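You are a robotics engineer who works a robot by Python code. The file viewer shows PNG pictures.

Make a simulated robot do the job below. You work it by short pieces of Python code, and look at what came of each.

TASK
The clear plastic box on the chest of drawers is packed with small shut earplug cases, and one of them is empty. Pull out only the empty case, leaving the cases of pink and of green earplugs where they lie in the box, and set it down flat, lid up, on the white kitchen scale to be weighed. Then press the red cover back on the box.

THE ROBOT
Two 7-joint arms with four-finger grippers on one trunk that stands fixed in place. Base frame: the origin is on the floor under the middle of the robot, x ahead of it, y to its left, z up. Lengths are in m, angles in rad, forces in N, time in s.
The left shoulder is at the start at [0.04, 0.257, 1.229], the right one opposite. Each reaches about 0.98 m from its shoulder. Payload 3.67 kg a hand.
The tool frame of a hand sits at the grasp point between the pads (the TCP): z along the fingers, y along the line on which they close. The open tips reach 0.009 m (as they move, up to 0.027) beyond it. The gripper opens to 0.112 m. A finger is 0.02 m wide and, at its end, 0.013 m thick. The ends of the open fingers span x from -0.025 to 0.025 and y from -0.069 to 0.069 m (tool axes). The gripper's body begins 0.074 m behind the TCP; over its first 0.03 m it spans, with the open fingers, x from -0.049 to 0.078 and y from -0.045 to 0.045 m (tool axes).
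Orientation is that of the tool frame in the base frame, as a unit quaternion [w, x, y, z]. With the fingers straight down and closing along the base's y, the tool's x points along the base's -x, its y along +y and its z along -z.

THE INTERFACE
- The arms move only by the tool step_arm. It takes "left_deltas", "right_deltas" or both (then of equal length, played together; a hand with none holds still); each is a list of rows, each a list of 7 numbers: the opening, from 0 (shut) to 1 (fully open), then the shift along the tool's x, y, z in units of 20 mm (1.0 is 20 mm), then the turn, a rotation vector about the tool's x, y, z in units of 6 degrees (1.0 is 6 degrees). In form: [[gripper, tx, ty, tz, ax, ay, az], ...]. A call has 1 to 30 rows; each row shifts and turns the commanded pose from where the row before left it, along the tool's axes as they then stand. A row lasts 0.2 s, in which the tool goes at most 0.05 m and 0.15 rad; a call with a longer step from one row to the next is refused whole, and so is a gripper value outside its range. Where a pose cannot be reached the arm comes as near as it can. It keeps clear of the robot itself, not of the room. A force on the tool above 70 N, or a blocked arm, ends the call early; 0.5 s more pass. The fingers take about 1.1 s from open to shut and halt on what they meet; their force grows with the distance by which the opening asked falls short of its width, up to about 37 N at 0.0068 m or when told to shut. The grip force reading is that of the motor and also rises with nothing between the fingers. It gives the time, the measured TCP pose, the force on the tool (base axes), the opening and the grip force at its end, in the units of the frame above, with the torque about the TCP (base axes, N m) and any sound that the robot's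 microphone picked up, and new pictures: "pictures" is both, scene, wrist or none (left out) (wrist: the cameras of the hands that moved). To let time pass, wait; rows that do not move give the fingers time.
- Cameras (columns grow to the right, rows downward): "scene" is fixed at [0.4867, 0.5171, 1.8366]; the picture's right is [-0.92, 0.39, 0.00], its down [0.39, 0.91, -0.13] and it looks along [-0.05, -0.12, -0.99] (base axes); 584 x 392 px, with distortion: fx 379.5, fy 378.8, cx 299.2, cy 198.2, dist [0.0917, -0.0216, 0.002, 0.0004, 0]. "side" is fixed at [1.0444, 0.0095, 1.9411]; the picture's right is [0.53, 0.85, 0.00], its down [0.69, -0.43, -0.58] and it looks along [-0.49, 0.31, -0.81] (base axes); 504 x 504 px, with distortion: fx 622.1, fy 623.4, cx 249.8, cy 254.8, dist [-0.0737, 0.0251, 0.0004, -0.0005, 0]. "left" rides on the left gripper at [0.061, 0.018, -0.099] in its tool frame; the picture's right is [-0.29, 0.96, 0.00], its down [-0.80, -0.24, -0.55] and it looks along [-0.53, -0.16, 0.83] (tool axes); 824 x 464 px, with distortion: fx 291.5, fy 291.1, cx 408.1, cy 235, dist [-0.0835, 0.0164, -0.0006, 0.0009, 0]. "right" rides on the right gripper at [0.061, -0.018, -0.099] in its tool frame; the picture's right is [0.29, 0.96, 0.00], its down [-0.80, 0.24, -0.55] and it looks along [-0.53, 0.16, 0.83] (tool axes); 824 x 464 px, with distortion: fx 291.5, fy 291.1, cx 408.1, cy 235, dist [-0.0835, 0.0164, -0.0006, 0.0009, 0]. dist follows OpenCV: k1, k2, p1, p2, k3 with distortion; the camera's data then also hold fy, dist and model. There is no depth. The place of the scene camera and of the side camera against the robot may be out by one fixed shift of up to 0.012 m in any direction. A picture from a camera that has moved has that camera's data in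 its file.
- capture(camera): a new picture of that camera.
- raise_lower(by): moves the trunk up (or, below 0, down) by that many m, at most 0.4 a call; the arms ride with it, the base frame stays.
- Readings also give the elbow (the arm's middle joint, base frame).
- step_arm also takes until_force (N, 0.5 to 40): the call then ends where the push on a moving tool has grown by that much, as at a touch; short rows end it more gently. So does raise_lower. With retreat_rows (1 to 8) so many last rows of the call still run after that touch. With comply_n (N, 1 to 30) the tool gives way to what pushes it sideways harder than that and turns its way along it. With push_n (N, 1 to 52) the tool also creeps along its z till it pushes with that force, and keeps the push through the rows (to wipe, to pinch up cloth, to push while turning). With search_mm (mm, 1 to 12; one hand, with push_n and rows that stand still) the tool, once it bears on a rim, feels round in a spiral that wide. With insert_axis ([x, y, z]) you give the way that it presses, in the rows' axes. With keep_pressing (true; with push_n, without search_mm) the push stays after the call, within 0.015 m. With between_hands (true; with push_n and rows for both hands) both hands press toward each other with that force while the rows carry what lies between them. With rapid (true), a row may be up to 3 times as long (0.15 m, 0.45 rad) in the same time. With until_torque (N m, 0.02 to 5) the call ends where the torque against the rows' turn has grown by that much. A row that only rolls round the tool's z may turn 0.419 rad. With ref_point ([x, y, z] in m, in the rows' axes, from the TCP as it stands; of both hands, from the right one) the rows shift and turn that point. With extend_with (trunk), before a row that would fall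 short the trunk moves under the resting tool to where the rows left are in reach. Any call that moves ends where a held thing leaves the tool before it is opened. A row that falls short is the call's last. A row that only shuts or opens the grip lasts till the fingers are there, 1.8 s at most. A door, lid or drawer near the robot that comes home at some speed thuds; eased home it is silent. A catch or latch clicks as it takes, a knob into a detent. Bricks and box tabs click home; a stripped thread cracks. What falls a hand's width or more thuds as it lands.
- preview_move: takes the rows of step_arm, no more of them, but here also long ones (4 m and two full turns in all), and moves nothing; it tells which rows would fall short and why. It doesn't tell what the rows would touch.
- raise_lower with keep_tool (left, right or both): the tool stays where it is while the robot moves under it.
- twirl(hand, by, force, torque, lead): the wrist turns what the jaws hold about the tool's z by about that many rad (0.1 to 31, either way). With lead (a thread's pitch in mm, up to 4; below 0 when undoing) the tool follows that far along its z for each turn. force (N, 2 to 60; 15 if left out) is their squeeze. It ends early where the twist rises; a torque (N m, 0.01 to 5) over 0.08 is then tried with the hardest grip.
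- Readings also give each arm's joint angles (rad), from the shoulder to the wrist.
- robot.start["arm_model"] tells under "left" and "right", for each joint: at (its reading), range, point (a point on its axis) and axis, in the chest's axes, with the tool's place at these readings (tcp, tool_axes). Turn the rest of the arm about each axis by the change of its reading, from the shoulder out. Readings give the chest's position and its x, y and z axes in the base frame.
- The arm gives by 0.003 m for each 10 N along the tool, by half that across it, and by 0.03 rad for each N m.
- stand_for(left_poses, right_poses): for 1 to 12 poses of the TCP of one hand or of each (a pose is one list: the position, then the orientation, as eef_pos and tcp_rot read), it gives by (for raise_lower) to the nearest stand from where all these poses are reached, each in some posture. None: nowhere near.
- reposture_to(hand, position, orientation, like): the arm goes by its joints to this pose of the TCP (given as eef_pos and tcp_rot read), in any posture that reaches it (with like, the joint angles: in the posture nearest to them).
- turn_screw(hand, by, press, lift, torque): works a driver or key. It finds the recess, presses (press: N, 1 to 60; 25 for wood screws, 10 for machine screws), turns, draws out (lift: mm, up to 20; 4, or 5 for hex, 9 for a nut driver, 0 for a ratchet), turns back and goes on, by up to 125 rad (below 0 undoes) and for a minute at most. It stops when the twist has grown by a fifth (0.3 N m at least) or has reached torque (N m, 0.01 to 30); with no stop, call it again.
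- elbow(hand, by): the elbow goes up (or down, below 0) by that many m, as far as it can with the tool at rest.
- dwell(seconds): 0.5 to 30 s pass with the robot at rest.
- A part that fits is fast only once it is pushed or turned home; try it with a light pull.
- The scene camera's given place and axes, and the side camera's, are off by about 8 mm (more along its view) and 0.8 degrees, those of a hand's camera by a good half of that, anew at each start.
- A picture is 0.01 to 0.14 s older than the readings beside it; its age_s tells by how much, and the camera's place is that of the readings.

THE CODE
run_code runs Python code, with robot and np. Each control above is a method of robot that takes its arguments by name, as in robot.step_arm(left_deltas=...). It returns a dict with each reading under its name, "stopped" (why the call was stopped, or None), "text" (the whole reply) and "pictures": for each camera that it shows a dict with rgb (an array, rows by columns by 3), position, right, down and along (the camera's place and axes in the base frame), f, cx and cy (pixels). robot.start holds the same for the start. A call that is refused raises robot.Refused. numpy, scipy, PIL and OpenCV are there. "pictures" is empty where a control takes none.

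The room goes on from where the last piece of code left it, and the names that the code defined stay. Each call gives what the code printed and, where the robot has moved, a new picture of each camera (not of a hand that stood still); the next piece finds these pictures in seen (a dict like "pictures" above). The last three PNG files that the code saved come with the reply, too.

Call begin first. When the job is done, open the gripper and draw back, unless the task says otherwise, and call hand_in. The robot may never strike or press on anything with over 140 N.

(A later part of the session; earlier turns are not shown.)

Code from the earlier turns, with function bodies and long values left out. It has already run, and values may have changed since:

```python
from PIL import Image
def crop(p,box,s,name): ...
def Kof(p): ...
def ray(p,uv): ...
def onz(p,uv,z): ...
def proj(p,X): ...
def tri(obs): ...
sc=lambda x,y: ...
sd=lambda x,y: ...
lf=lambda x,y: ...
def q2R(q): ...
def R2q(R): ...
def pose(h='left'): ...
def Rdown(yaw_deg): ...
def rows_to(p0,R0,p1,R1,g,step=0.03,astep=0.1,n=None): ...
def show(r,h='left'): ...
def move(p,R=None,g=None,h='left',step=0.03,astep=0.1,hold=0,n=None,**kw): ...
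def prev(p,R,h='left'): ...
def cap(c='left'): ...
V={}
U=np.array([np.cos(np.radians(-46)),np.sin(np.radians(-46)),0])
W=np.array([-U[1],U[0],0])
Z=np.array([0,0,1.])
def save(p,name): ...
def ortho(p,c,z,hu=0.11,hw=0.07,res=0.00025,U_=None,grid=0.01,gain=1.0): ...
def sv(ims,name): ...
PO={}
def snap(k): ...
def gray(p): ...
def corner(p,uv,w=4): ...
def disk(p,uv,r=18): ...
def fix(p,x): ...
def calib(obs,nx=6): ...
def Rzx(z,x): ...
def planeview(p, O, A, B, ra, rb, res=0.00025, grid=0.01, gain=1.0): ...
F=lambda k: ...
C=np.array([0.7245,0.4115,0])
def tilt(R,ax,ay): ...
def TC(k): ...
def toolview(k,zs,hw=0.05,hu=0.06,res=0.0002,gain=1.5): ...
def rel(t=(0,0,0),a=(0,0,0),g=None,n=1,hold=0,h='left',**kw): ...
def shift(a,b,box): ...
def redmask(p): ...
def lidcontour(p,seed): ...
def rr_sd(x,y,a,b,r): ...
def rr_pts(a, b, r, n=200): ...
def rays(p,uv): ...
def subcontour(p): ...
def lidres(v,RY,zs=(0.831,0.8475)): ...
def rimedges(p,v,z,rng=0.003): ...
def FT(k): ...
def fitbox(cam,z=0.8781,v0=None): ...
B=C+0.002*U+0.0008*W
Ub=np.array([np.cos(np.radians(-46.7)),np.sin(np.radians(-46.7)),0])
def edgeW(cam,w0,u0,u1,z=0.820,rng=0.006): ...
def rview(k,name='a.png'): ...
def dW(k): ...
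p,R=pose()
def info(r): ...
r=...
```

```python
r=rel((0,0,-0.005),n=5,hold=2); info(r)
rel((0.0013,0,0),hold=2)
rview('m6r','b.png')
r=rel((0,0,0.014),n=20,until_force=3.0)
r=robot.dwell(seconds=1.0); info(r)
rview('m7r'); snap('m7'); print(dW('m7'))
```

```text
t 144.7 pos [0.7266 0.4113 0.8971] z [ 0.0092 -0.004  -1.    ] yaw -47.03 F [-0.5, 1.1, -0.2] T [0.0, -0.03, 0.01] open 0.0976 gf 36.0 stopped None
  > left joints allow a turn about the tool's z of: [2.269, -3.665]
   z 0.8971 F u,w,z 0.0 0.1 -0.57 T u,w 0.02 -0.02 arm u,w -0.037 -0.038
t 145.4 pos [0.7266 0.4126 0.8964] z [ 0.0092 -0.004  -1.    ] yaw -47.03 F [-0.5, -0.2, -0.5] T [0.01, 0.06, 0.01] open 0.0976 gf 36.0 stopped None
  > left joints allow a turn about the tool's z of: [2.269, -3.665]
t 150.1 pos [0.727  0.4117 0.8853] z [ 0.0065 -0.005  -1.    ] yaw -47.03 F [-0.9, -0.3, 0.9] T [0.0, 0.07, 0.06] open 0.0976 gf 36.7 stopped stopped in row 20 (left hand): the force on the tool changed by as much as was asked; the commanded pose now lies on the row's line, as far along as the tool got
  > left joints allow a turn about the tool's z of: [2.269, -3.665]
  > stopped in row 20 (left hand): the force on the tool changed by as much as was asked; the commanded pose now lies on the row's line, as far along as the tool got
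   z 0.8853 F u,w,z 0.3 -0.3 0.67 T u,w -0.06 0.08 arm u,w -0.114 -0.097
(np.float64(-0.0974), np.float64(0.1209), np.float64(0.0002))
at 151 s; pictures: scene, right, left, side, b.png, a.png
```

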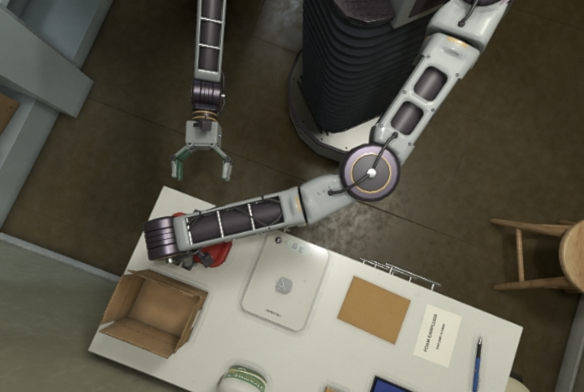

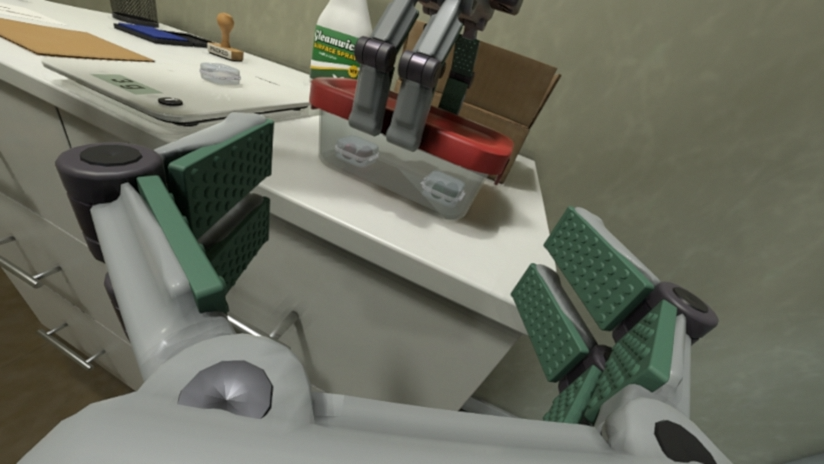

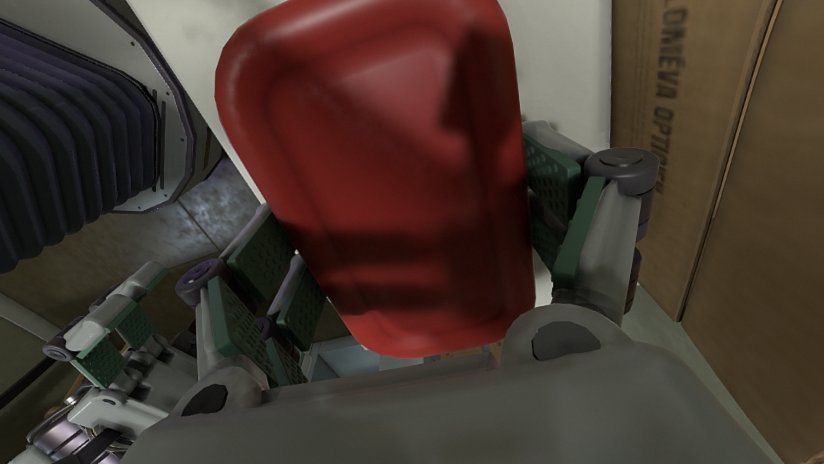

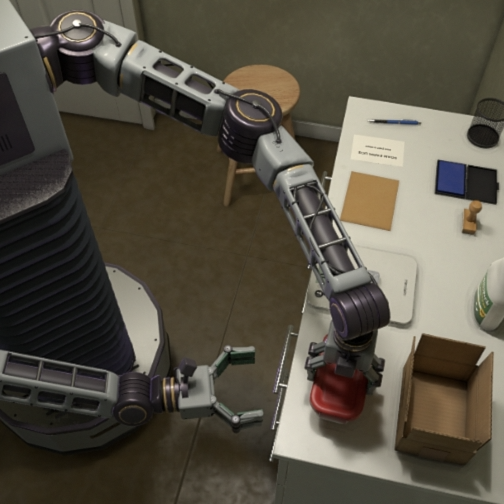

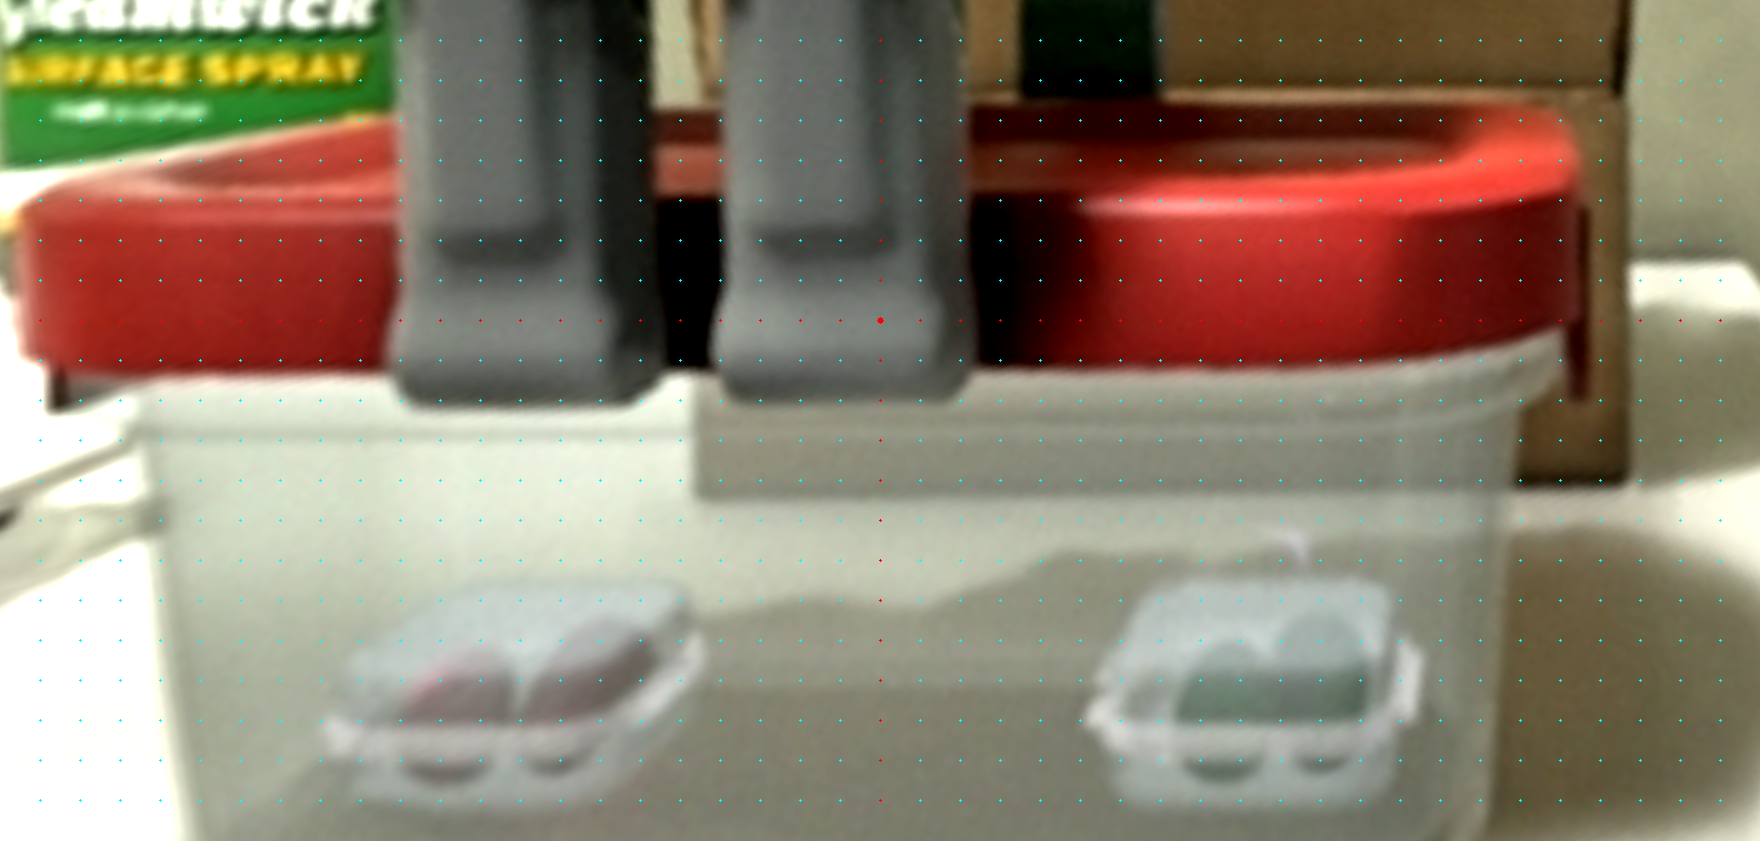

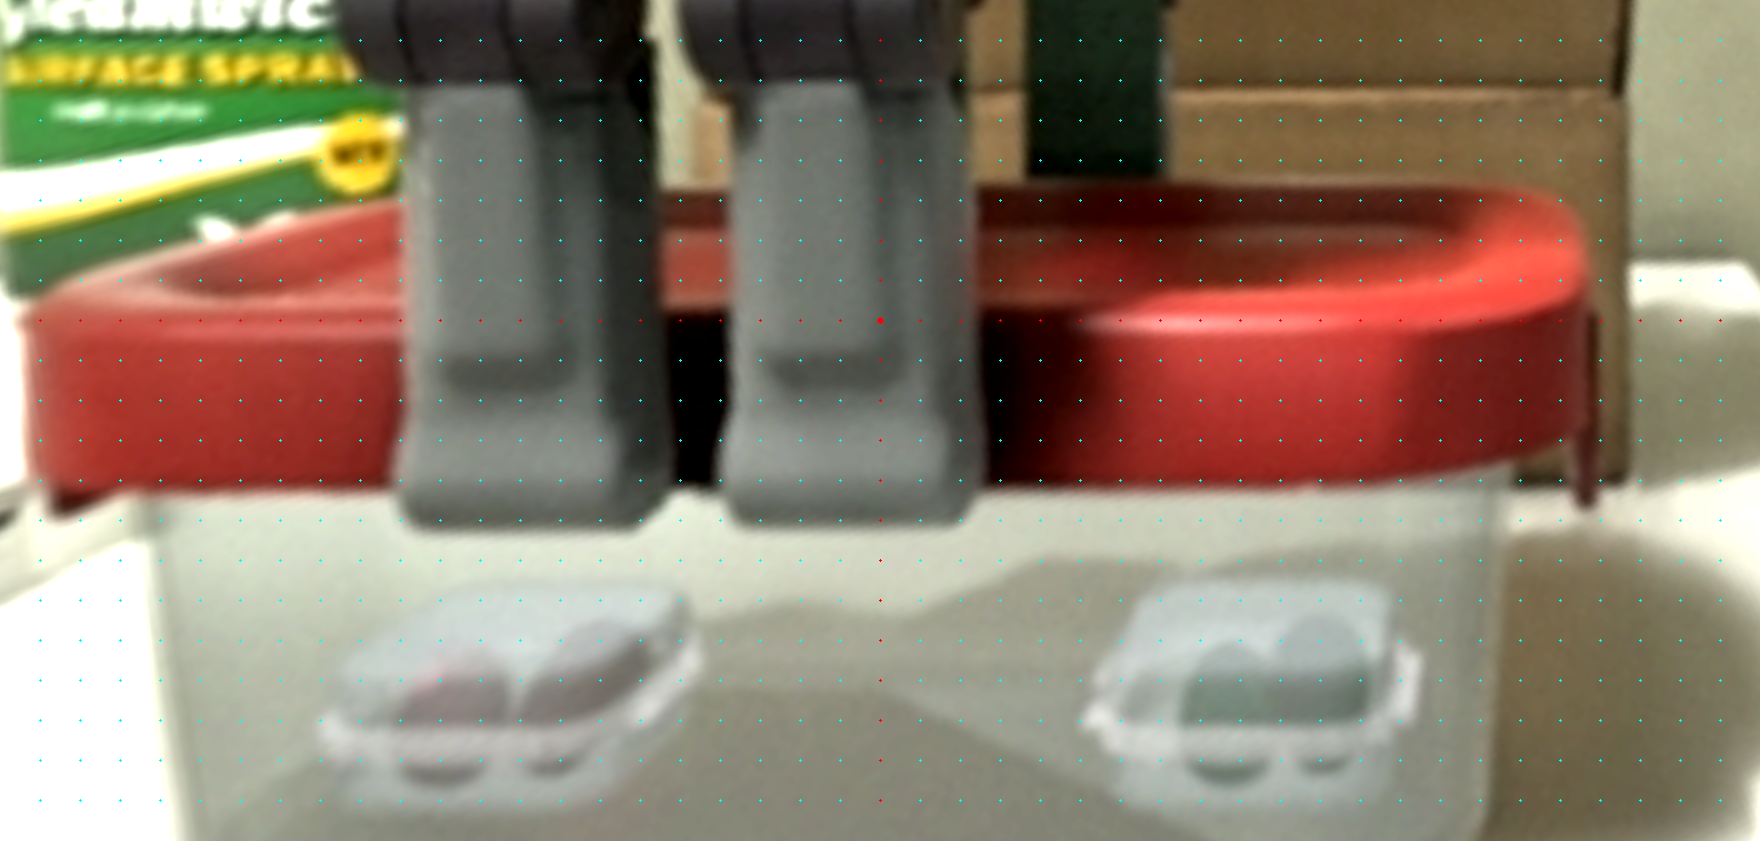

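```python
for i in range(10):
    r=rel((0,0,0.0015),n=1,hold=2); info(r)
    f=(r.get('left_mean force') or r['left_wrist_force'])[2]
    if f>30 or r['stopped'] or abs(np.array(r['left_torque'])).max()>0.7: break
rview('m8r')
```

```text
t 151.8 pos [0.7244 0.4116 0.8859] z [ 0.0029 -0.0034 -1.    ] yaw -46.92 F [-0.3, 0.5, 2.7] T [0.1, 0.18, -0.02] open 0.0976 gf 37.3 stopped None
  > left joints allow a turn about the tool's z of: [2.269, -3.665]
   z 0.8859 F u,w,z 0.8 -0.2 2.03 T u,w -0.06 0.2 arm u,w -0.097 -0.03
t 152.5 pos [0.7245 0.4117 0.8858] z [ 0.0002 -0.0045 -1.    ] yaw -46.92 F [-0.4, -1.3, 5.9] T [0.06, 0.26, 0.04] open 0.0976 gf 36.1 stopped None
  > left joints allow a turn about the tool's z of: [2.269, -3.665]
   z 0.8858 F u,w,z 0.3 0.1 6.07 T u,w -0.15 0.22 arm u,w -0.037 -0.024
t 153.2 pos [0.7245 0.4117 0.8858] z [ 0.0002 -0.0045 -1.    ] yaw -46.92 F [-1.2, -0.2, 8.1] T [0.0, 0.27, -0.01] open 0.0976 gf 36.5 stopped None
  > left joints allow a turn about the tool's z of: [2.269, -3.665]
   z 0.8858 F u,w,z -0.7 -0.5 7.82 T u,w -0.19 0.19 arm u,w -0.024 -0.025
t 153.9 pos [0.7245 0.4116 0.8858] z [ 0.0002 -0.0045 -1.    ] yaw -46.92 F [-1.2, 1.1, 12.5] T [0.03, 0.36, 0.0] open 0.0976 gf 36.6 stopped None
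  > left joints allow a turn about the tool's z of: [2.269, -3.665]
  > heard: snap
   z 0.8858 F u,w,z -1.1 -0.6 12.03 T u,w -0.24 0.27 arm u,w -0.023 -0.02
t 154.6 pos [0.7245 0.4116 0.8858] z [ 0.0029 -0.0034 -1.    ] yaw -46.92 F [0.2, 1.2, 13.7] T [0.02, 0.33, -0.03] open 0.0976 gf 36.4 stopped None
  > left joints allow a turn about the tool's z of: [2.269, -3.665]
   z 0.8858 F u,w,z -1.8 0.3 13.82 T u,w -0.22 0.24 arm u,w -0.018 -0.016
t 155.3 pos [0.7246 0.4116 0.8857] z [ 0.0029 -0.0034 -1.    ] yaw -46.92 F [-1.0, 0.7, 17.4] T [0.04, 0.37, -0.03] open 0.0976 gf 36.4 stopped None
  > left joints allow a turn about the tool's z of: [2.269, -3.665]
   z 0.8857 F u,w,z -1.8 0.4 17.08 T u,w -0.24 0.29 arm u,w -0.017 -0.014
t 156.0 pos [0.7247 0.4116 0.8857] z [ 0.0002 -0.0045 -1.    ] yaw -46.92 F [-2.9, 0.5, 19.8] T [0.06, 0.4, -0.02] open 0.0976 gf 35.8 stopped None
  > left joints allow a turn about the tool's z of: [2.269, -3.665]
   z 0.8857 F u,w,z -1.4 -2.2 18.92 T u,w -0.25 0.32 arm u,w -0.017 -0.013
t 156.7 pos [0.7247 0.4116 0.8857] z [ 0.0021 -0.0053 -1.    ] yaw -46.92 F [-3.0, 1.4, 22.2] T [0.02, 0.45, -0.03] open 0.0976 gf 36.9 stopped None
  > left joints allow a turn about the tool's z of: [2.269, -3.665]
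   z 0.8857 F u,w,z -2.2 -1.0 21.99 T u,w -0.31 0.33 arm u,w -0.015 -0.014
t 157.4 pos [0.7248 0.4116 0.8856] z [ 0.0021 -0.0053 -1.    ] yaw -46.92 F [-4.3, 0.4, 25.1] T [0.01, 0.43, -0.04] open 0.0976 gf 36.2 stopped None
  > left joints allow a turn about the tool's z of: [2.269, -3.665]
   z 0.8856 F u,w,z -2.6 -3.1 24.4 T u,w -0.3 0.31 arm u,w -0.013 -0.012
t 158.1 pos [0.7249 0.4115 0.8856] z [ 0.0057 -0.0068 -1.    ] yaw -46.88 F [-3.4, 1.3, 26.1] T [-0.04, 0.37, -0.02] open 0.0976 gf 37.2 stopped None
  > left joints allow a turn about the tool's z of: [2.269, -3.665]
   z 0.8856 F u,w,z -3.3 -1.3 26.67 T u,w -0.29 0.23 arm u,w -0.009 -0.011
at 158 s; pictures: scene, right, side, a.png
```

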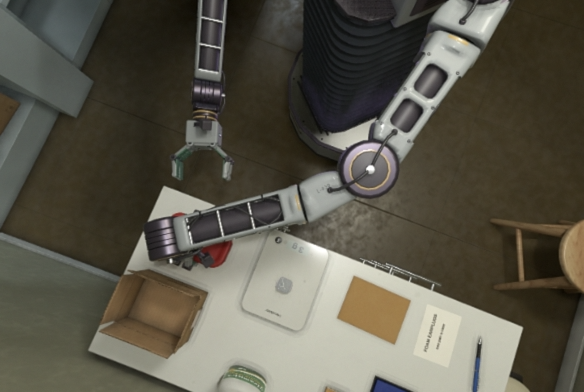

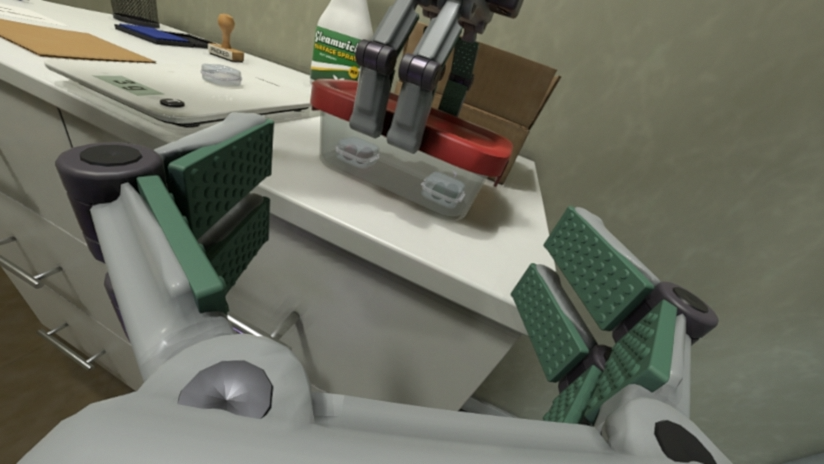

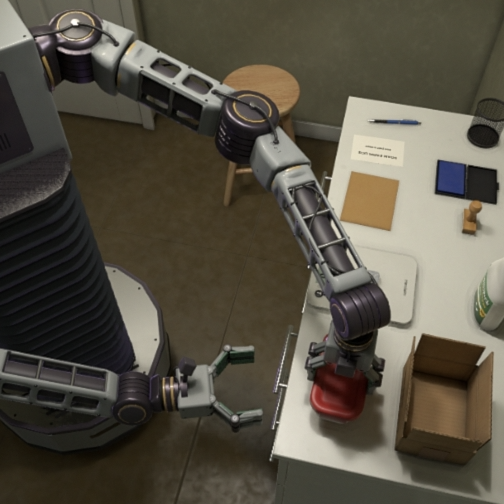

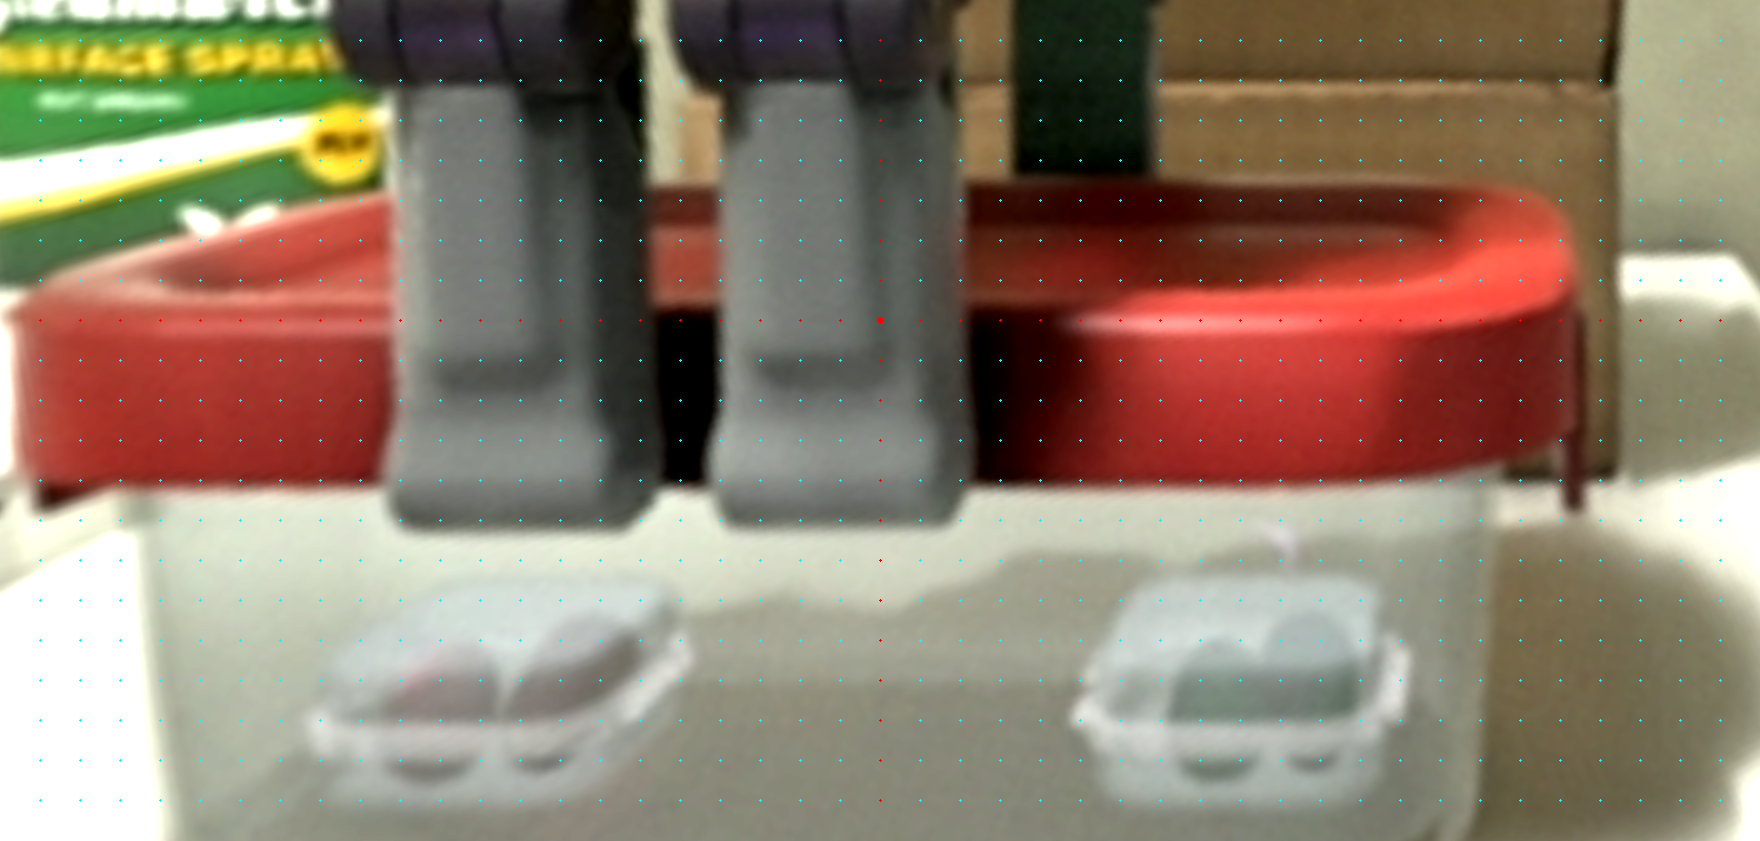

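```python
r=rel((0,0,-0.012),n=8,hold=3); info(r)
for i in range(5):
    f=r['left_mean force'][2]
    if f<1.2: break
    r=rel((0,0,-0.001),n=1,hold=3); info(r)
V['n0']=cap('right')
r=rel((0,0,-0.004),n=8,hold=3); info(r)
V['n1']=cap('right')
for nm,bx in [('green',(425,172,470,210)),('pink',(330,135,385,172)),('lid',(440,115,520,175)),('bottle',(305,20,350,70))]:
    print(nm,shift(V['n0'],V['n1'],bx))
a=[planeview(V[k],B+0.878*Z,Ub,-Z,(-0.12,0.11),(-0.03,0.085),res=0.0002,gain=1.6,grid=0.005) for k in ('n0','n1')]
Image.fromarray(np.vstack(a)).save('a.png')
```

```text
t 160.4 pos [0.7256 0.4118 0.8846] z [ 0.0057 -0.0069 -1.    ] yaw -47.03 F [0.4, 0.7, 5.3] T [-0.09, 0.12, 0.01] open 0.0976 gf 36.5 stopped None
  > left joints allow a turn about the tool's z of: [2.269, -3.665]
   z 0.8846 F u,w,z -0.0 0.8 4.91 T u,w -0.15 0.02 arm u,w -0.004 -0.03
t 161.3 pos [0.7255 0.4118 0.8846] z [ 0.0057 -0.0069 -1.    ] yaw -47.03 F [0.1, 0.4, 4.3] T [-0.06, 0.14, 0.0] open 0.0976 gf 35.9 stopped None
  > left joints allow a turn about the tool's z of: [2.269, -3.665]
   z 0.8846 F u,w,z 0.4 1.3 4.6 T u,w -0.14 0.05 arm u,w -0.012 -0.031
t 162.2 pos [0.7256 0.4118 0.8846] z [ 0.0057 -0.0069 -1.    ] yaw -47.03 F [-0.2, -0.5, 2.6] T [-0.08, 0.09, -0.01] open 0.0976 gf 36.5 stopped None
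  > left joints allow a turn about the tool's z of: [2.269, -3.665]
   z 0.8846 F u,w,z 0.1 -0.9 2.88 T u,w -0.12 0.0 arm u,w -0.002 -0.042
t 163.1 pos [0.7264 0.4114 0.8862] z [ 0.0057 -0.0069 -1.    ] yaw -47.03 F [0.1, -0.3, 1.4] T [-0.11, 0.01, 0.04] open 0.0976 gf 36.7 stopped None
  > left joints allow a turn about the tool's z of: [2.269, -3.665]
   z 0.8862 F u,w,z 0.5 -0.5 1.58 T u,w -0.08 -0.07 arm u,w 0.046 -0.053
t 164.0 pos [0.7262 0.4112 0.8865] z [ 0.011  -0.0048 -0.9999] yaw -47.03 F [-0.4, -0.7, -1.0] T [-0.02, -0.01, 0.02] open 0.0976 gf 35.5 stopped None
  > left joints allow a turn about the tool's z of: [2.269, -3.665]
   z 0.8865 F u,w,z -0.0 0.3 -0.78 T u,w -0.01 -0.02 arm u,w -0.027 0.009
t 166.3 pos [0.7263 0.4115 0.8885] z [ 0.011  -0.0048 -0.9999] yaw -47.03 F [0.4, 0.5, -1.4] T [-0.02, 0.04, 0.0] open 0.0976 gf 36.5 stopped None
  > left joints allow a turn about the tool's z of: [2.269, -3.665]
   z 0.8885 F u,w,z 0.1 -0.2 -0.92 T u,w -0.04 0.01 arm u,w 0.015 0.046
green (array([ 1.092 , -3.9927], dtype=float32), 0.974)
pink (array([ 0.2438, -3.716 ], dtype=float32), 0.934)
lid (array([ 1.0216, -5.0219], dtype=float32), 0.92)
bottle (array([0.0822, 0.0006], dtype=float32), 0.999)
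at 166 s; pictures: scene, right, left, side, a.png
```

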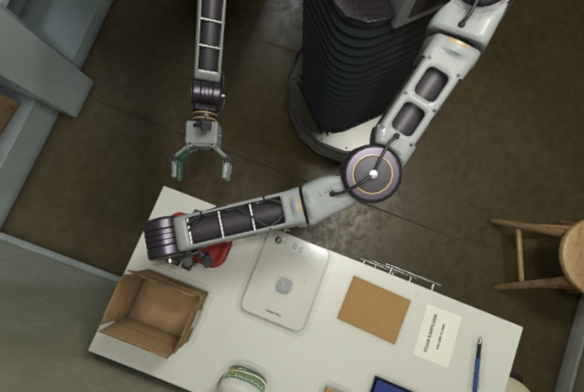

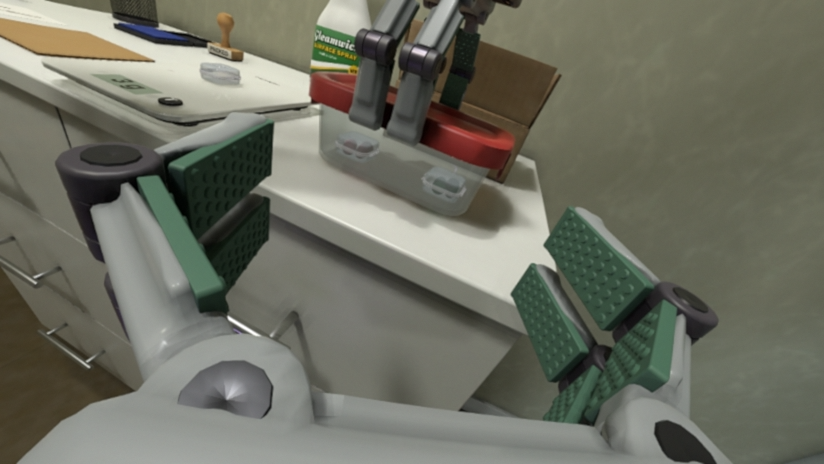

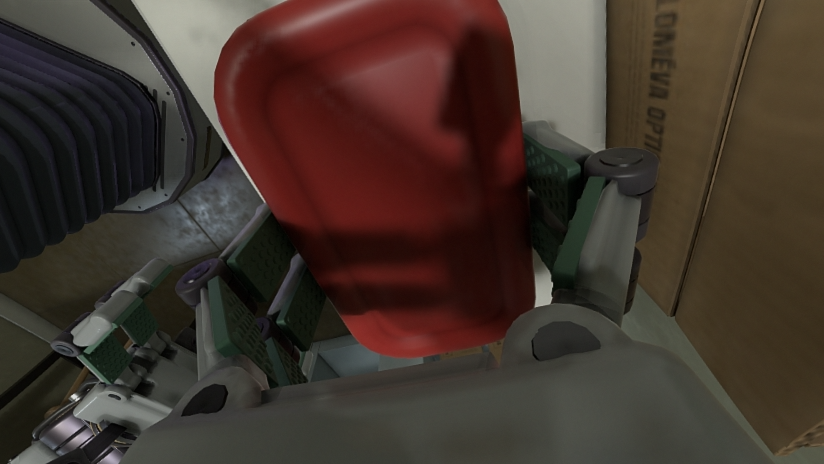

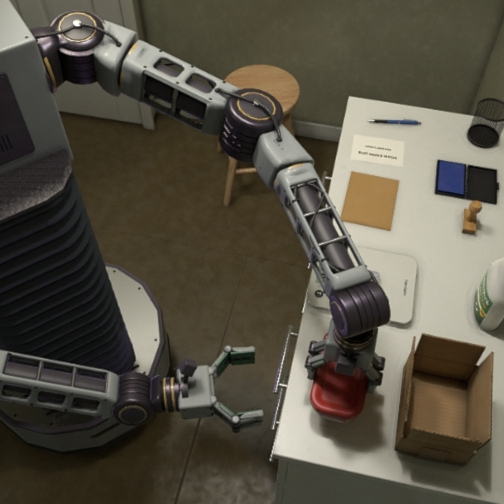

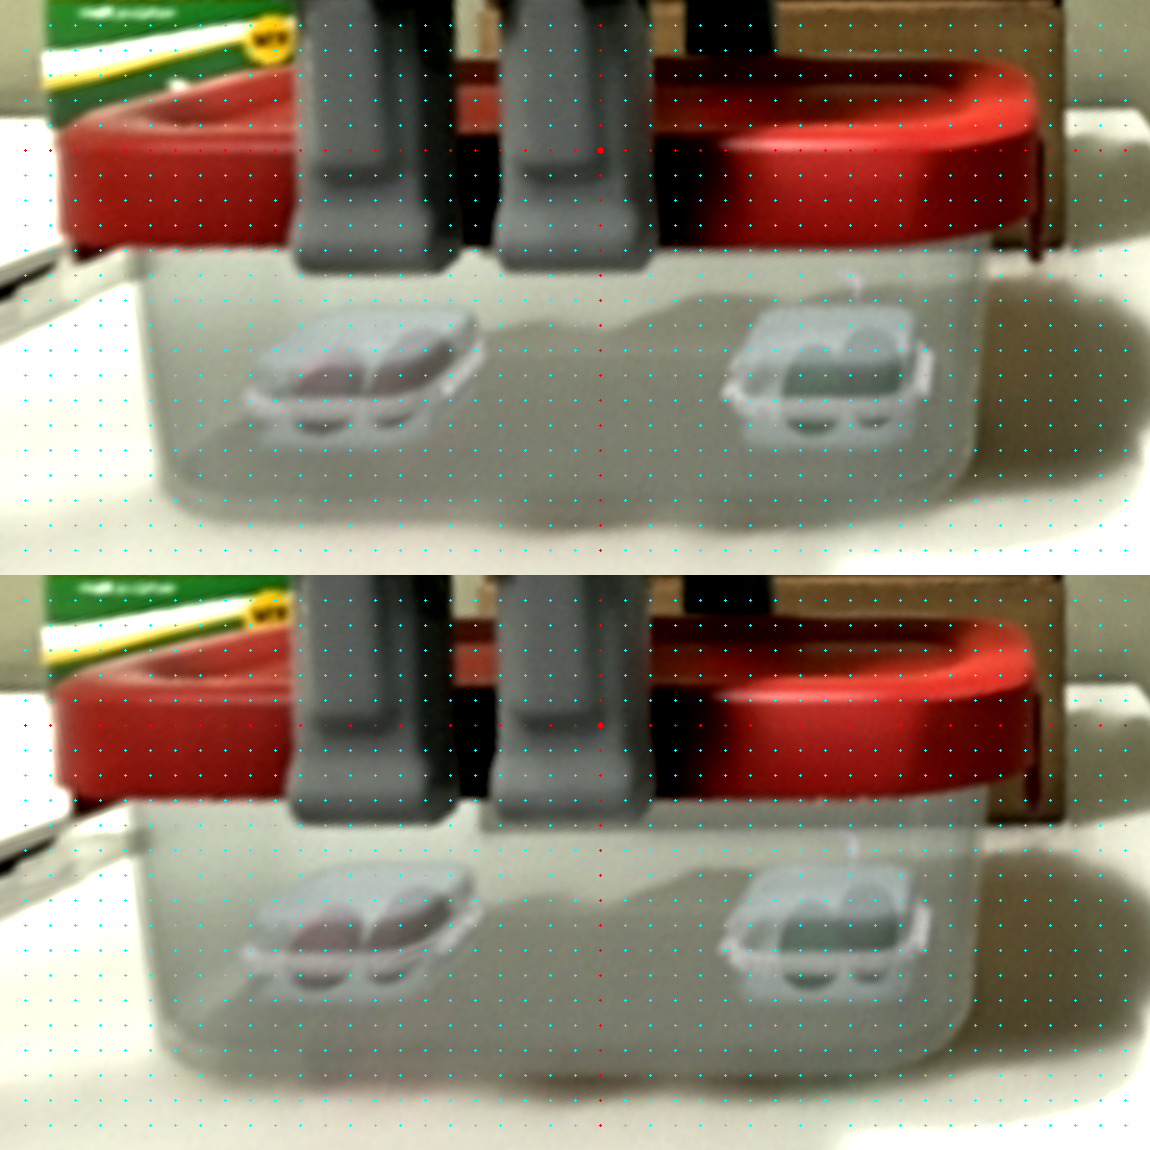

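```python
r=rel((0,0,0.006),n=12,until_force=3.0)
r=robot.dwell(seconds=1.0); info(r)
rel(g=0.103/0.112,hold=1)
rel(g=1.0,hold=2)
rel((0,0,-0.03),n=6)
rel((0,0,-0.10),n=6,hold=2)
snap('e1'); V['e1r']=cap('right')
crop(V['e1r'],(300,50,540,240),5,'c.png')
```

```text
t 169.3 pos [0.7267 0.4118 0.8857] z [ 0.0057 -0.0069 -1.    ] yaw -46.92 F [-0.9, -0.7, 0.7] T [-0.07, 0.07, 0.01] open 0.0976 gf 37.1 stopped stopped in row 12 (left hand): the force on the tool changed by as much as was asked; the commanded pose now lies on the row's line, as far along as the tool got
  > left joints allow a turn about the tool's z of: [2.269, -3.665]
  > stopped in row 12 (left hand): the force on the tool changed by as much as was asked; the commanded pose now lies on the row's line, as far along as the tool got
   z 0.8858 F u,w,z 0.1 -0.4 0.75 T u,w -0.11 0.02 arm u,w -0.026 -0.142
t 171.5 pos [0.7267 0.4116 0.8855] z [ 0.0057 -0.0069 -1.    ] yaw -46.92 F [0.9, 0.5, -1.0] T [-0.03, 0.0, 0.03] open 0.1027 gf 0.0 stopped None
  > left joints allow a turn about the tool's z of: [2.269, -3.665]
t 172.5 pos [0.7268 0.4118 0.8861] z [ 0.005  -0.0087 -0.9999] yaw -46.92 F [-0.8, 0.1, 0.3] T [0.05, 0.05, -0.03] open 0.1119 gf 0.2 stopped None
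  > left joints allow a turn about the tool's z of: [2.269, -3.665]
t 174.1 pos [0.726  0.4113 0.9161] z [ 0.005  -0.0087 -0.9999] yaw -46.92 F [0.7, 0.5, -0.4] T [0.03, 0.01, -0.02] open 0.1119 gf 0.0 stopped None
  > left joints allow a turn about the tool's z of: [2.269, -3.665]
t 176.1 pos [0.7262 0.4131 1.0157] z [ 0.0039 -0.0061 -1.    ] yaw -46.92 F [-0.1, -0.2, -0.6] T [-0.02, -0.01, -0.05] open 0.1119 gf 0.0 stopped None
  > left joints allow a turn about the tool's z of: [2.269, -3.665]
at 176 s; pictures: scene, right, left, side, c.png
```

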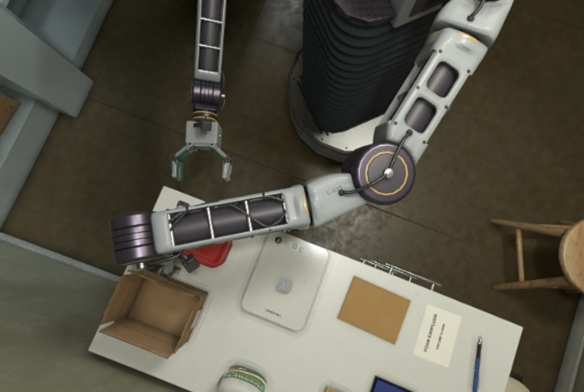

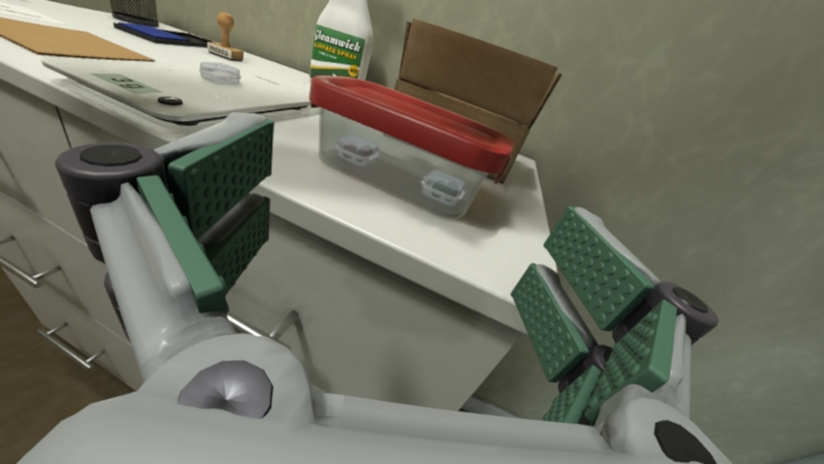

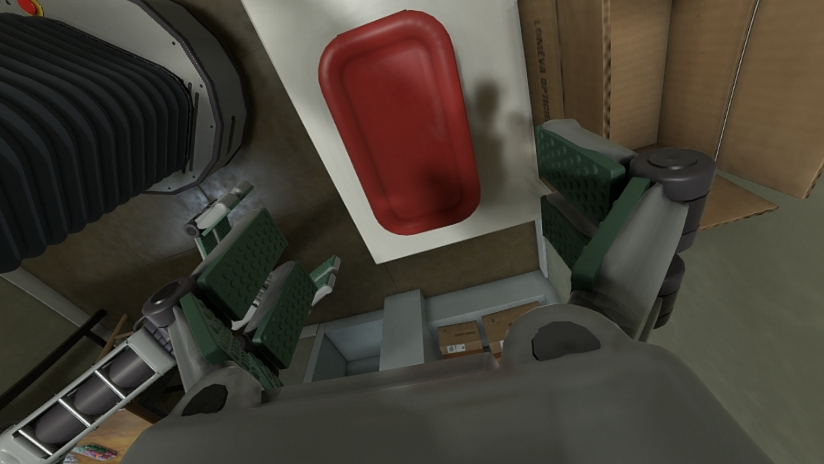

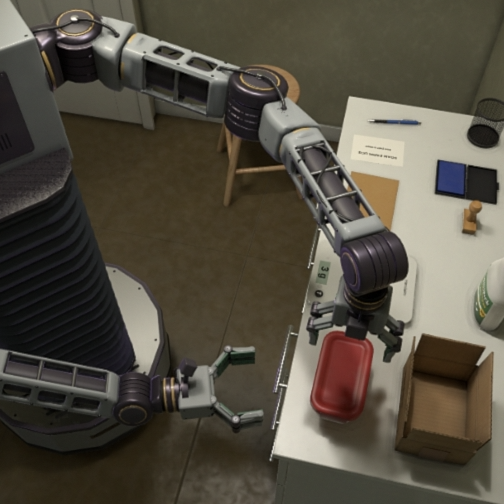

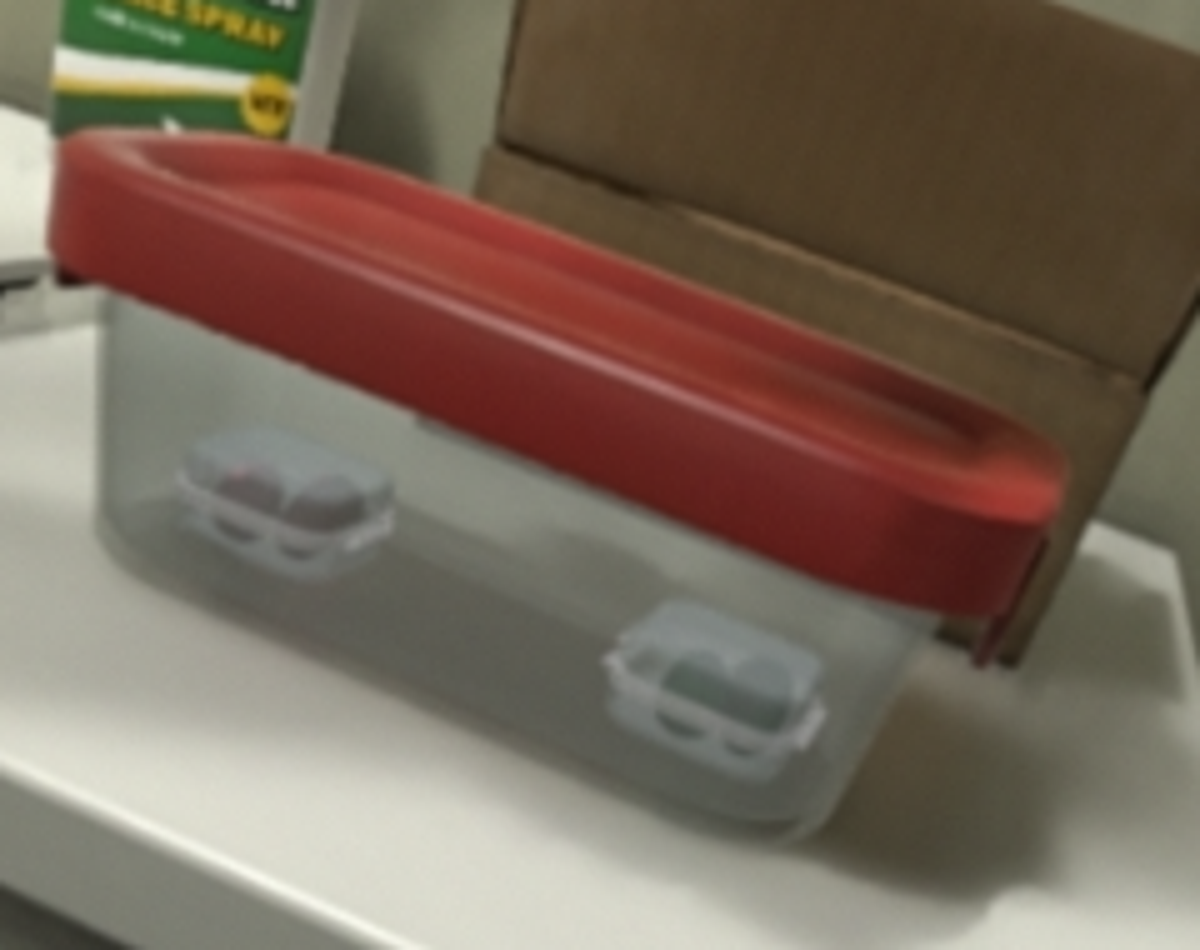

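```python
move([0.56,0.56,1.05],Rdown(-46),hold=2); snap('e2'); save(V['e2'],'a.png')
move([0.43,0.48,1.15],Rdown(-20))
p,R=pose('right')
move(p-0.07*R[:,2]+0.10*Z,R,h='right',hold=2)
r=robot.dwell(seconds=1.0)
a=cap('side'); crop(a,(280,130,504,480),3,'b.png')
```

```text
t 178.6 pos [0.5579 0.5613 1.0499] z [ 0.0037 -0.0016 -1.    ] yaw -45.9 F [0.0, -1.1, 0.3] T [-0.05, 0.0, 0.02] open 0.1119 gf 0.1 stopped None
  > left joints allow a turn about the tool's z of: [2.269, -3.665]
t 180.5 pos [0.431  0.4788 1.1502] z [-0.0039  0.0007 -1.    ] yaw -20.39 F [0.3, 0.1, 0.8] T [-0.01, 0.02, 0.02] open 0.1119 gf 0.1 stopped None
  > left joints allow a turn about the tool's z of: [2.967, -2.793]
t 182.3 pos [0.626  0.1984 0.9714] z [ 0.4226  0.9063 -0.0012] yaw -115.0 F [-0.1, -0.7, -0.1] T [-0.01, -0.03, 0.01] open 0.1118 gf 0.1 stopped None
  > right joints allow a turn about the tool's z of: [3.142, -3.665]
at 183 s; pictures: scene, right, left, side, a.png, b.png
```

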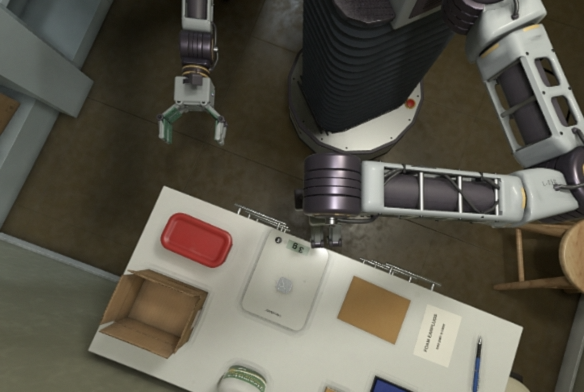

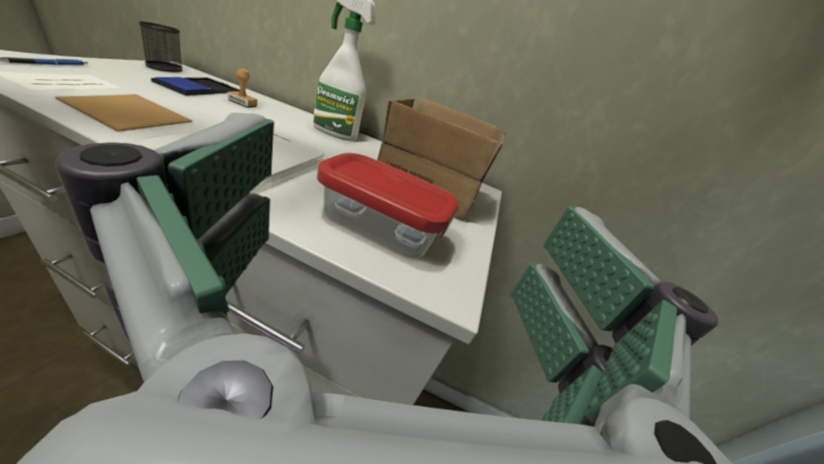

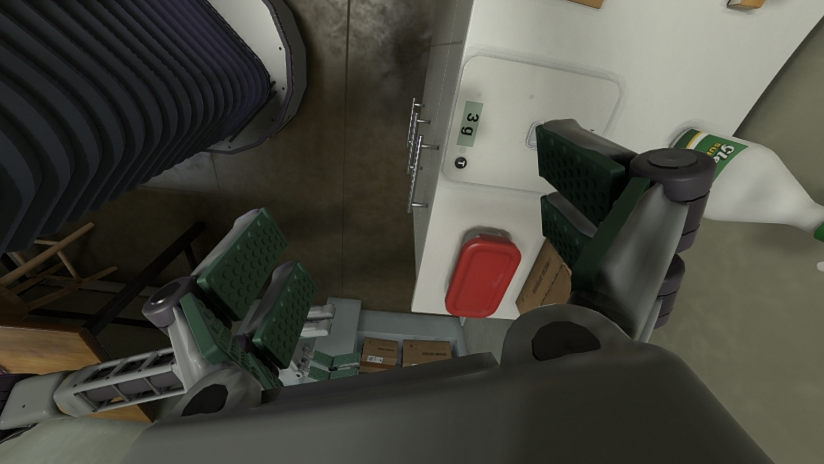

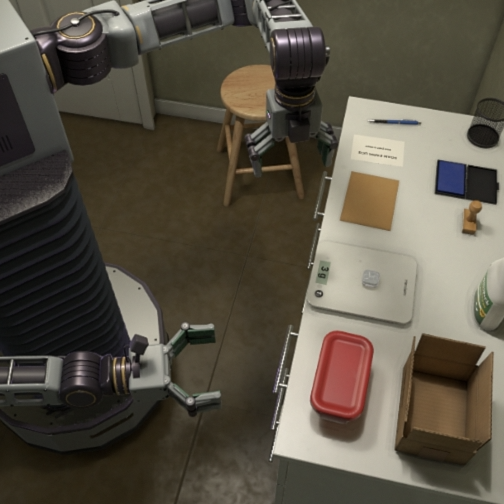

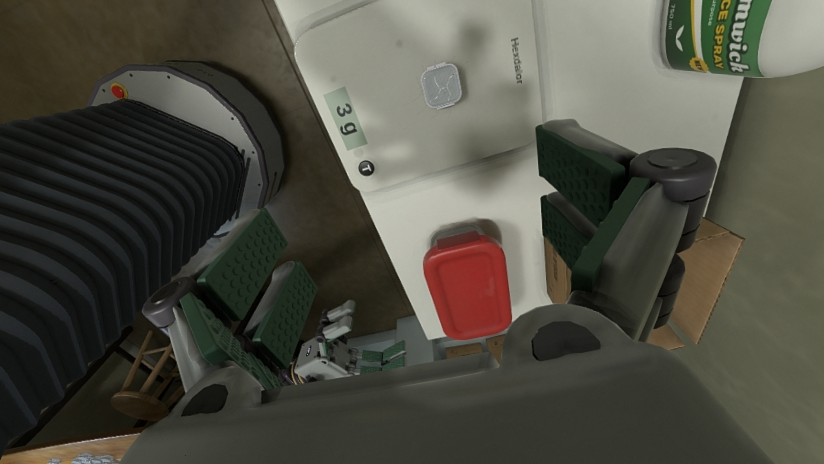

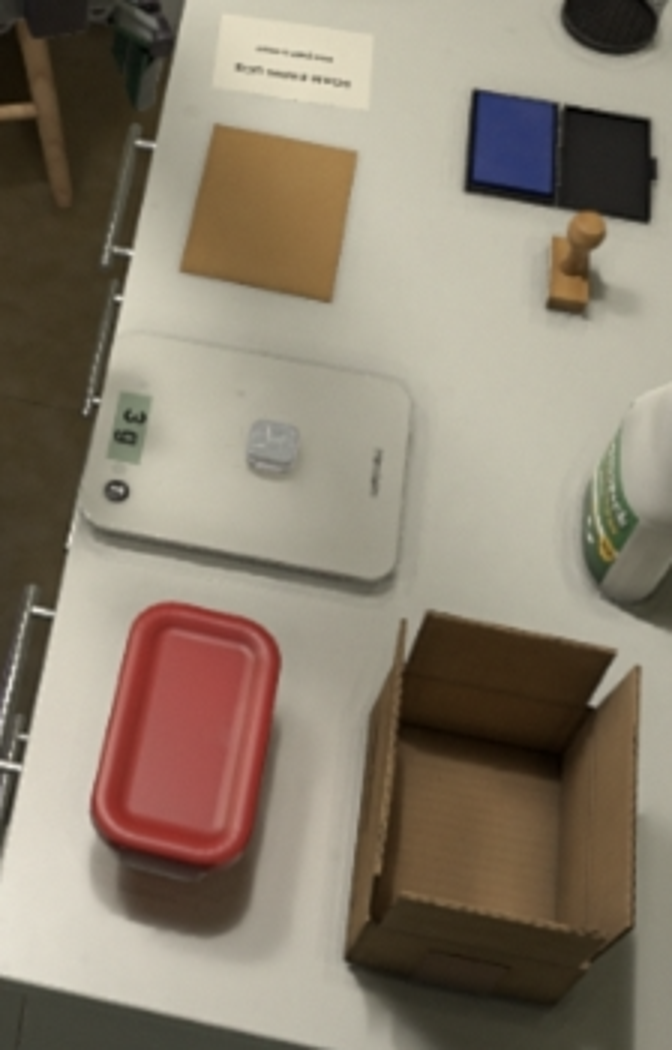

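Request:
hand_in()

```text
Handed in.
```

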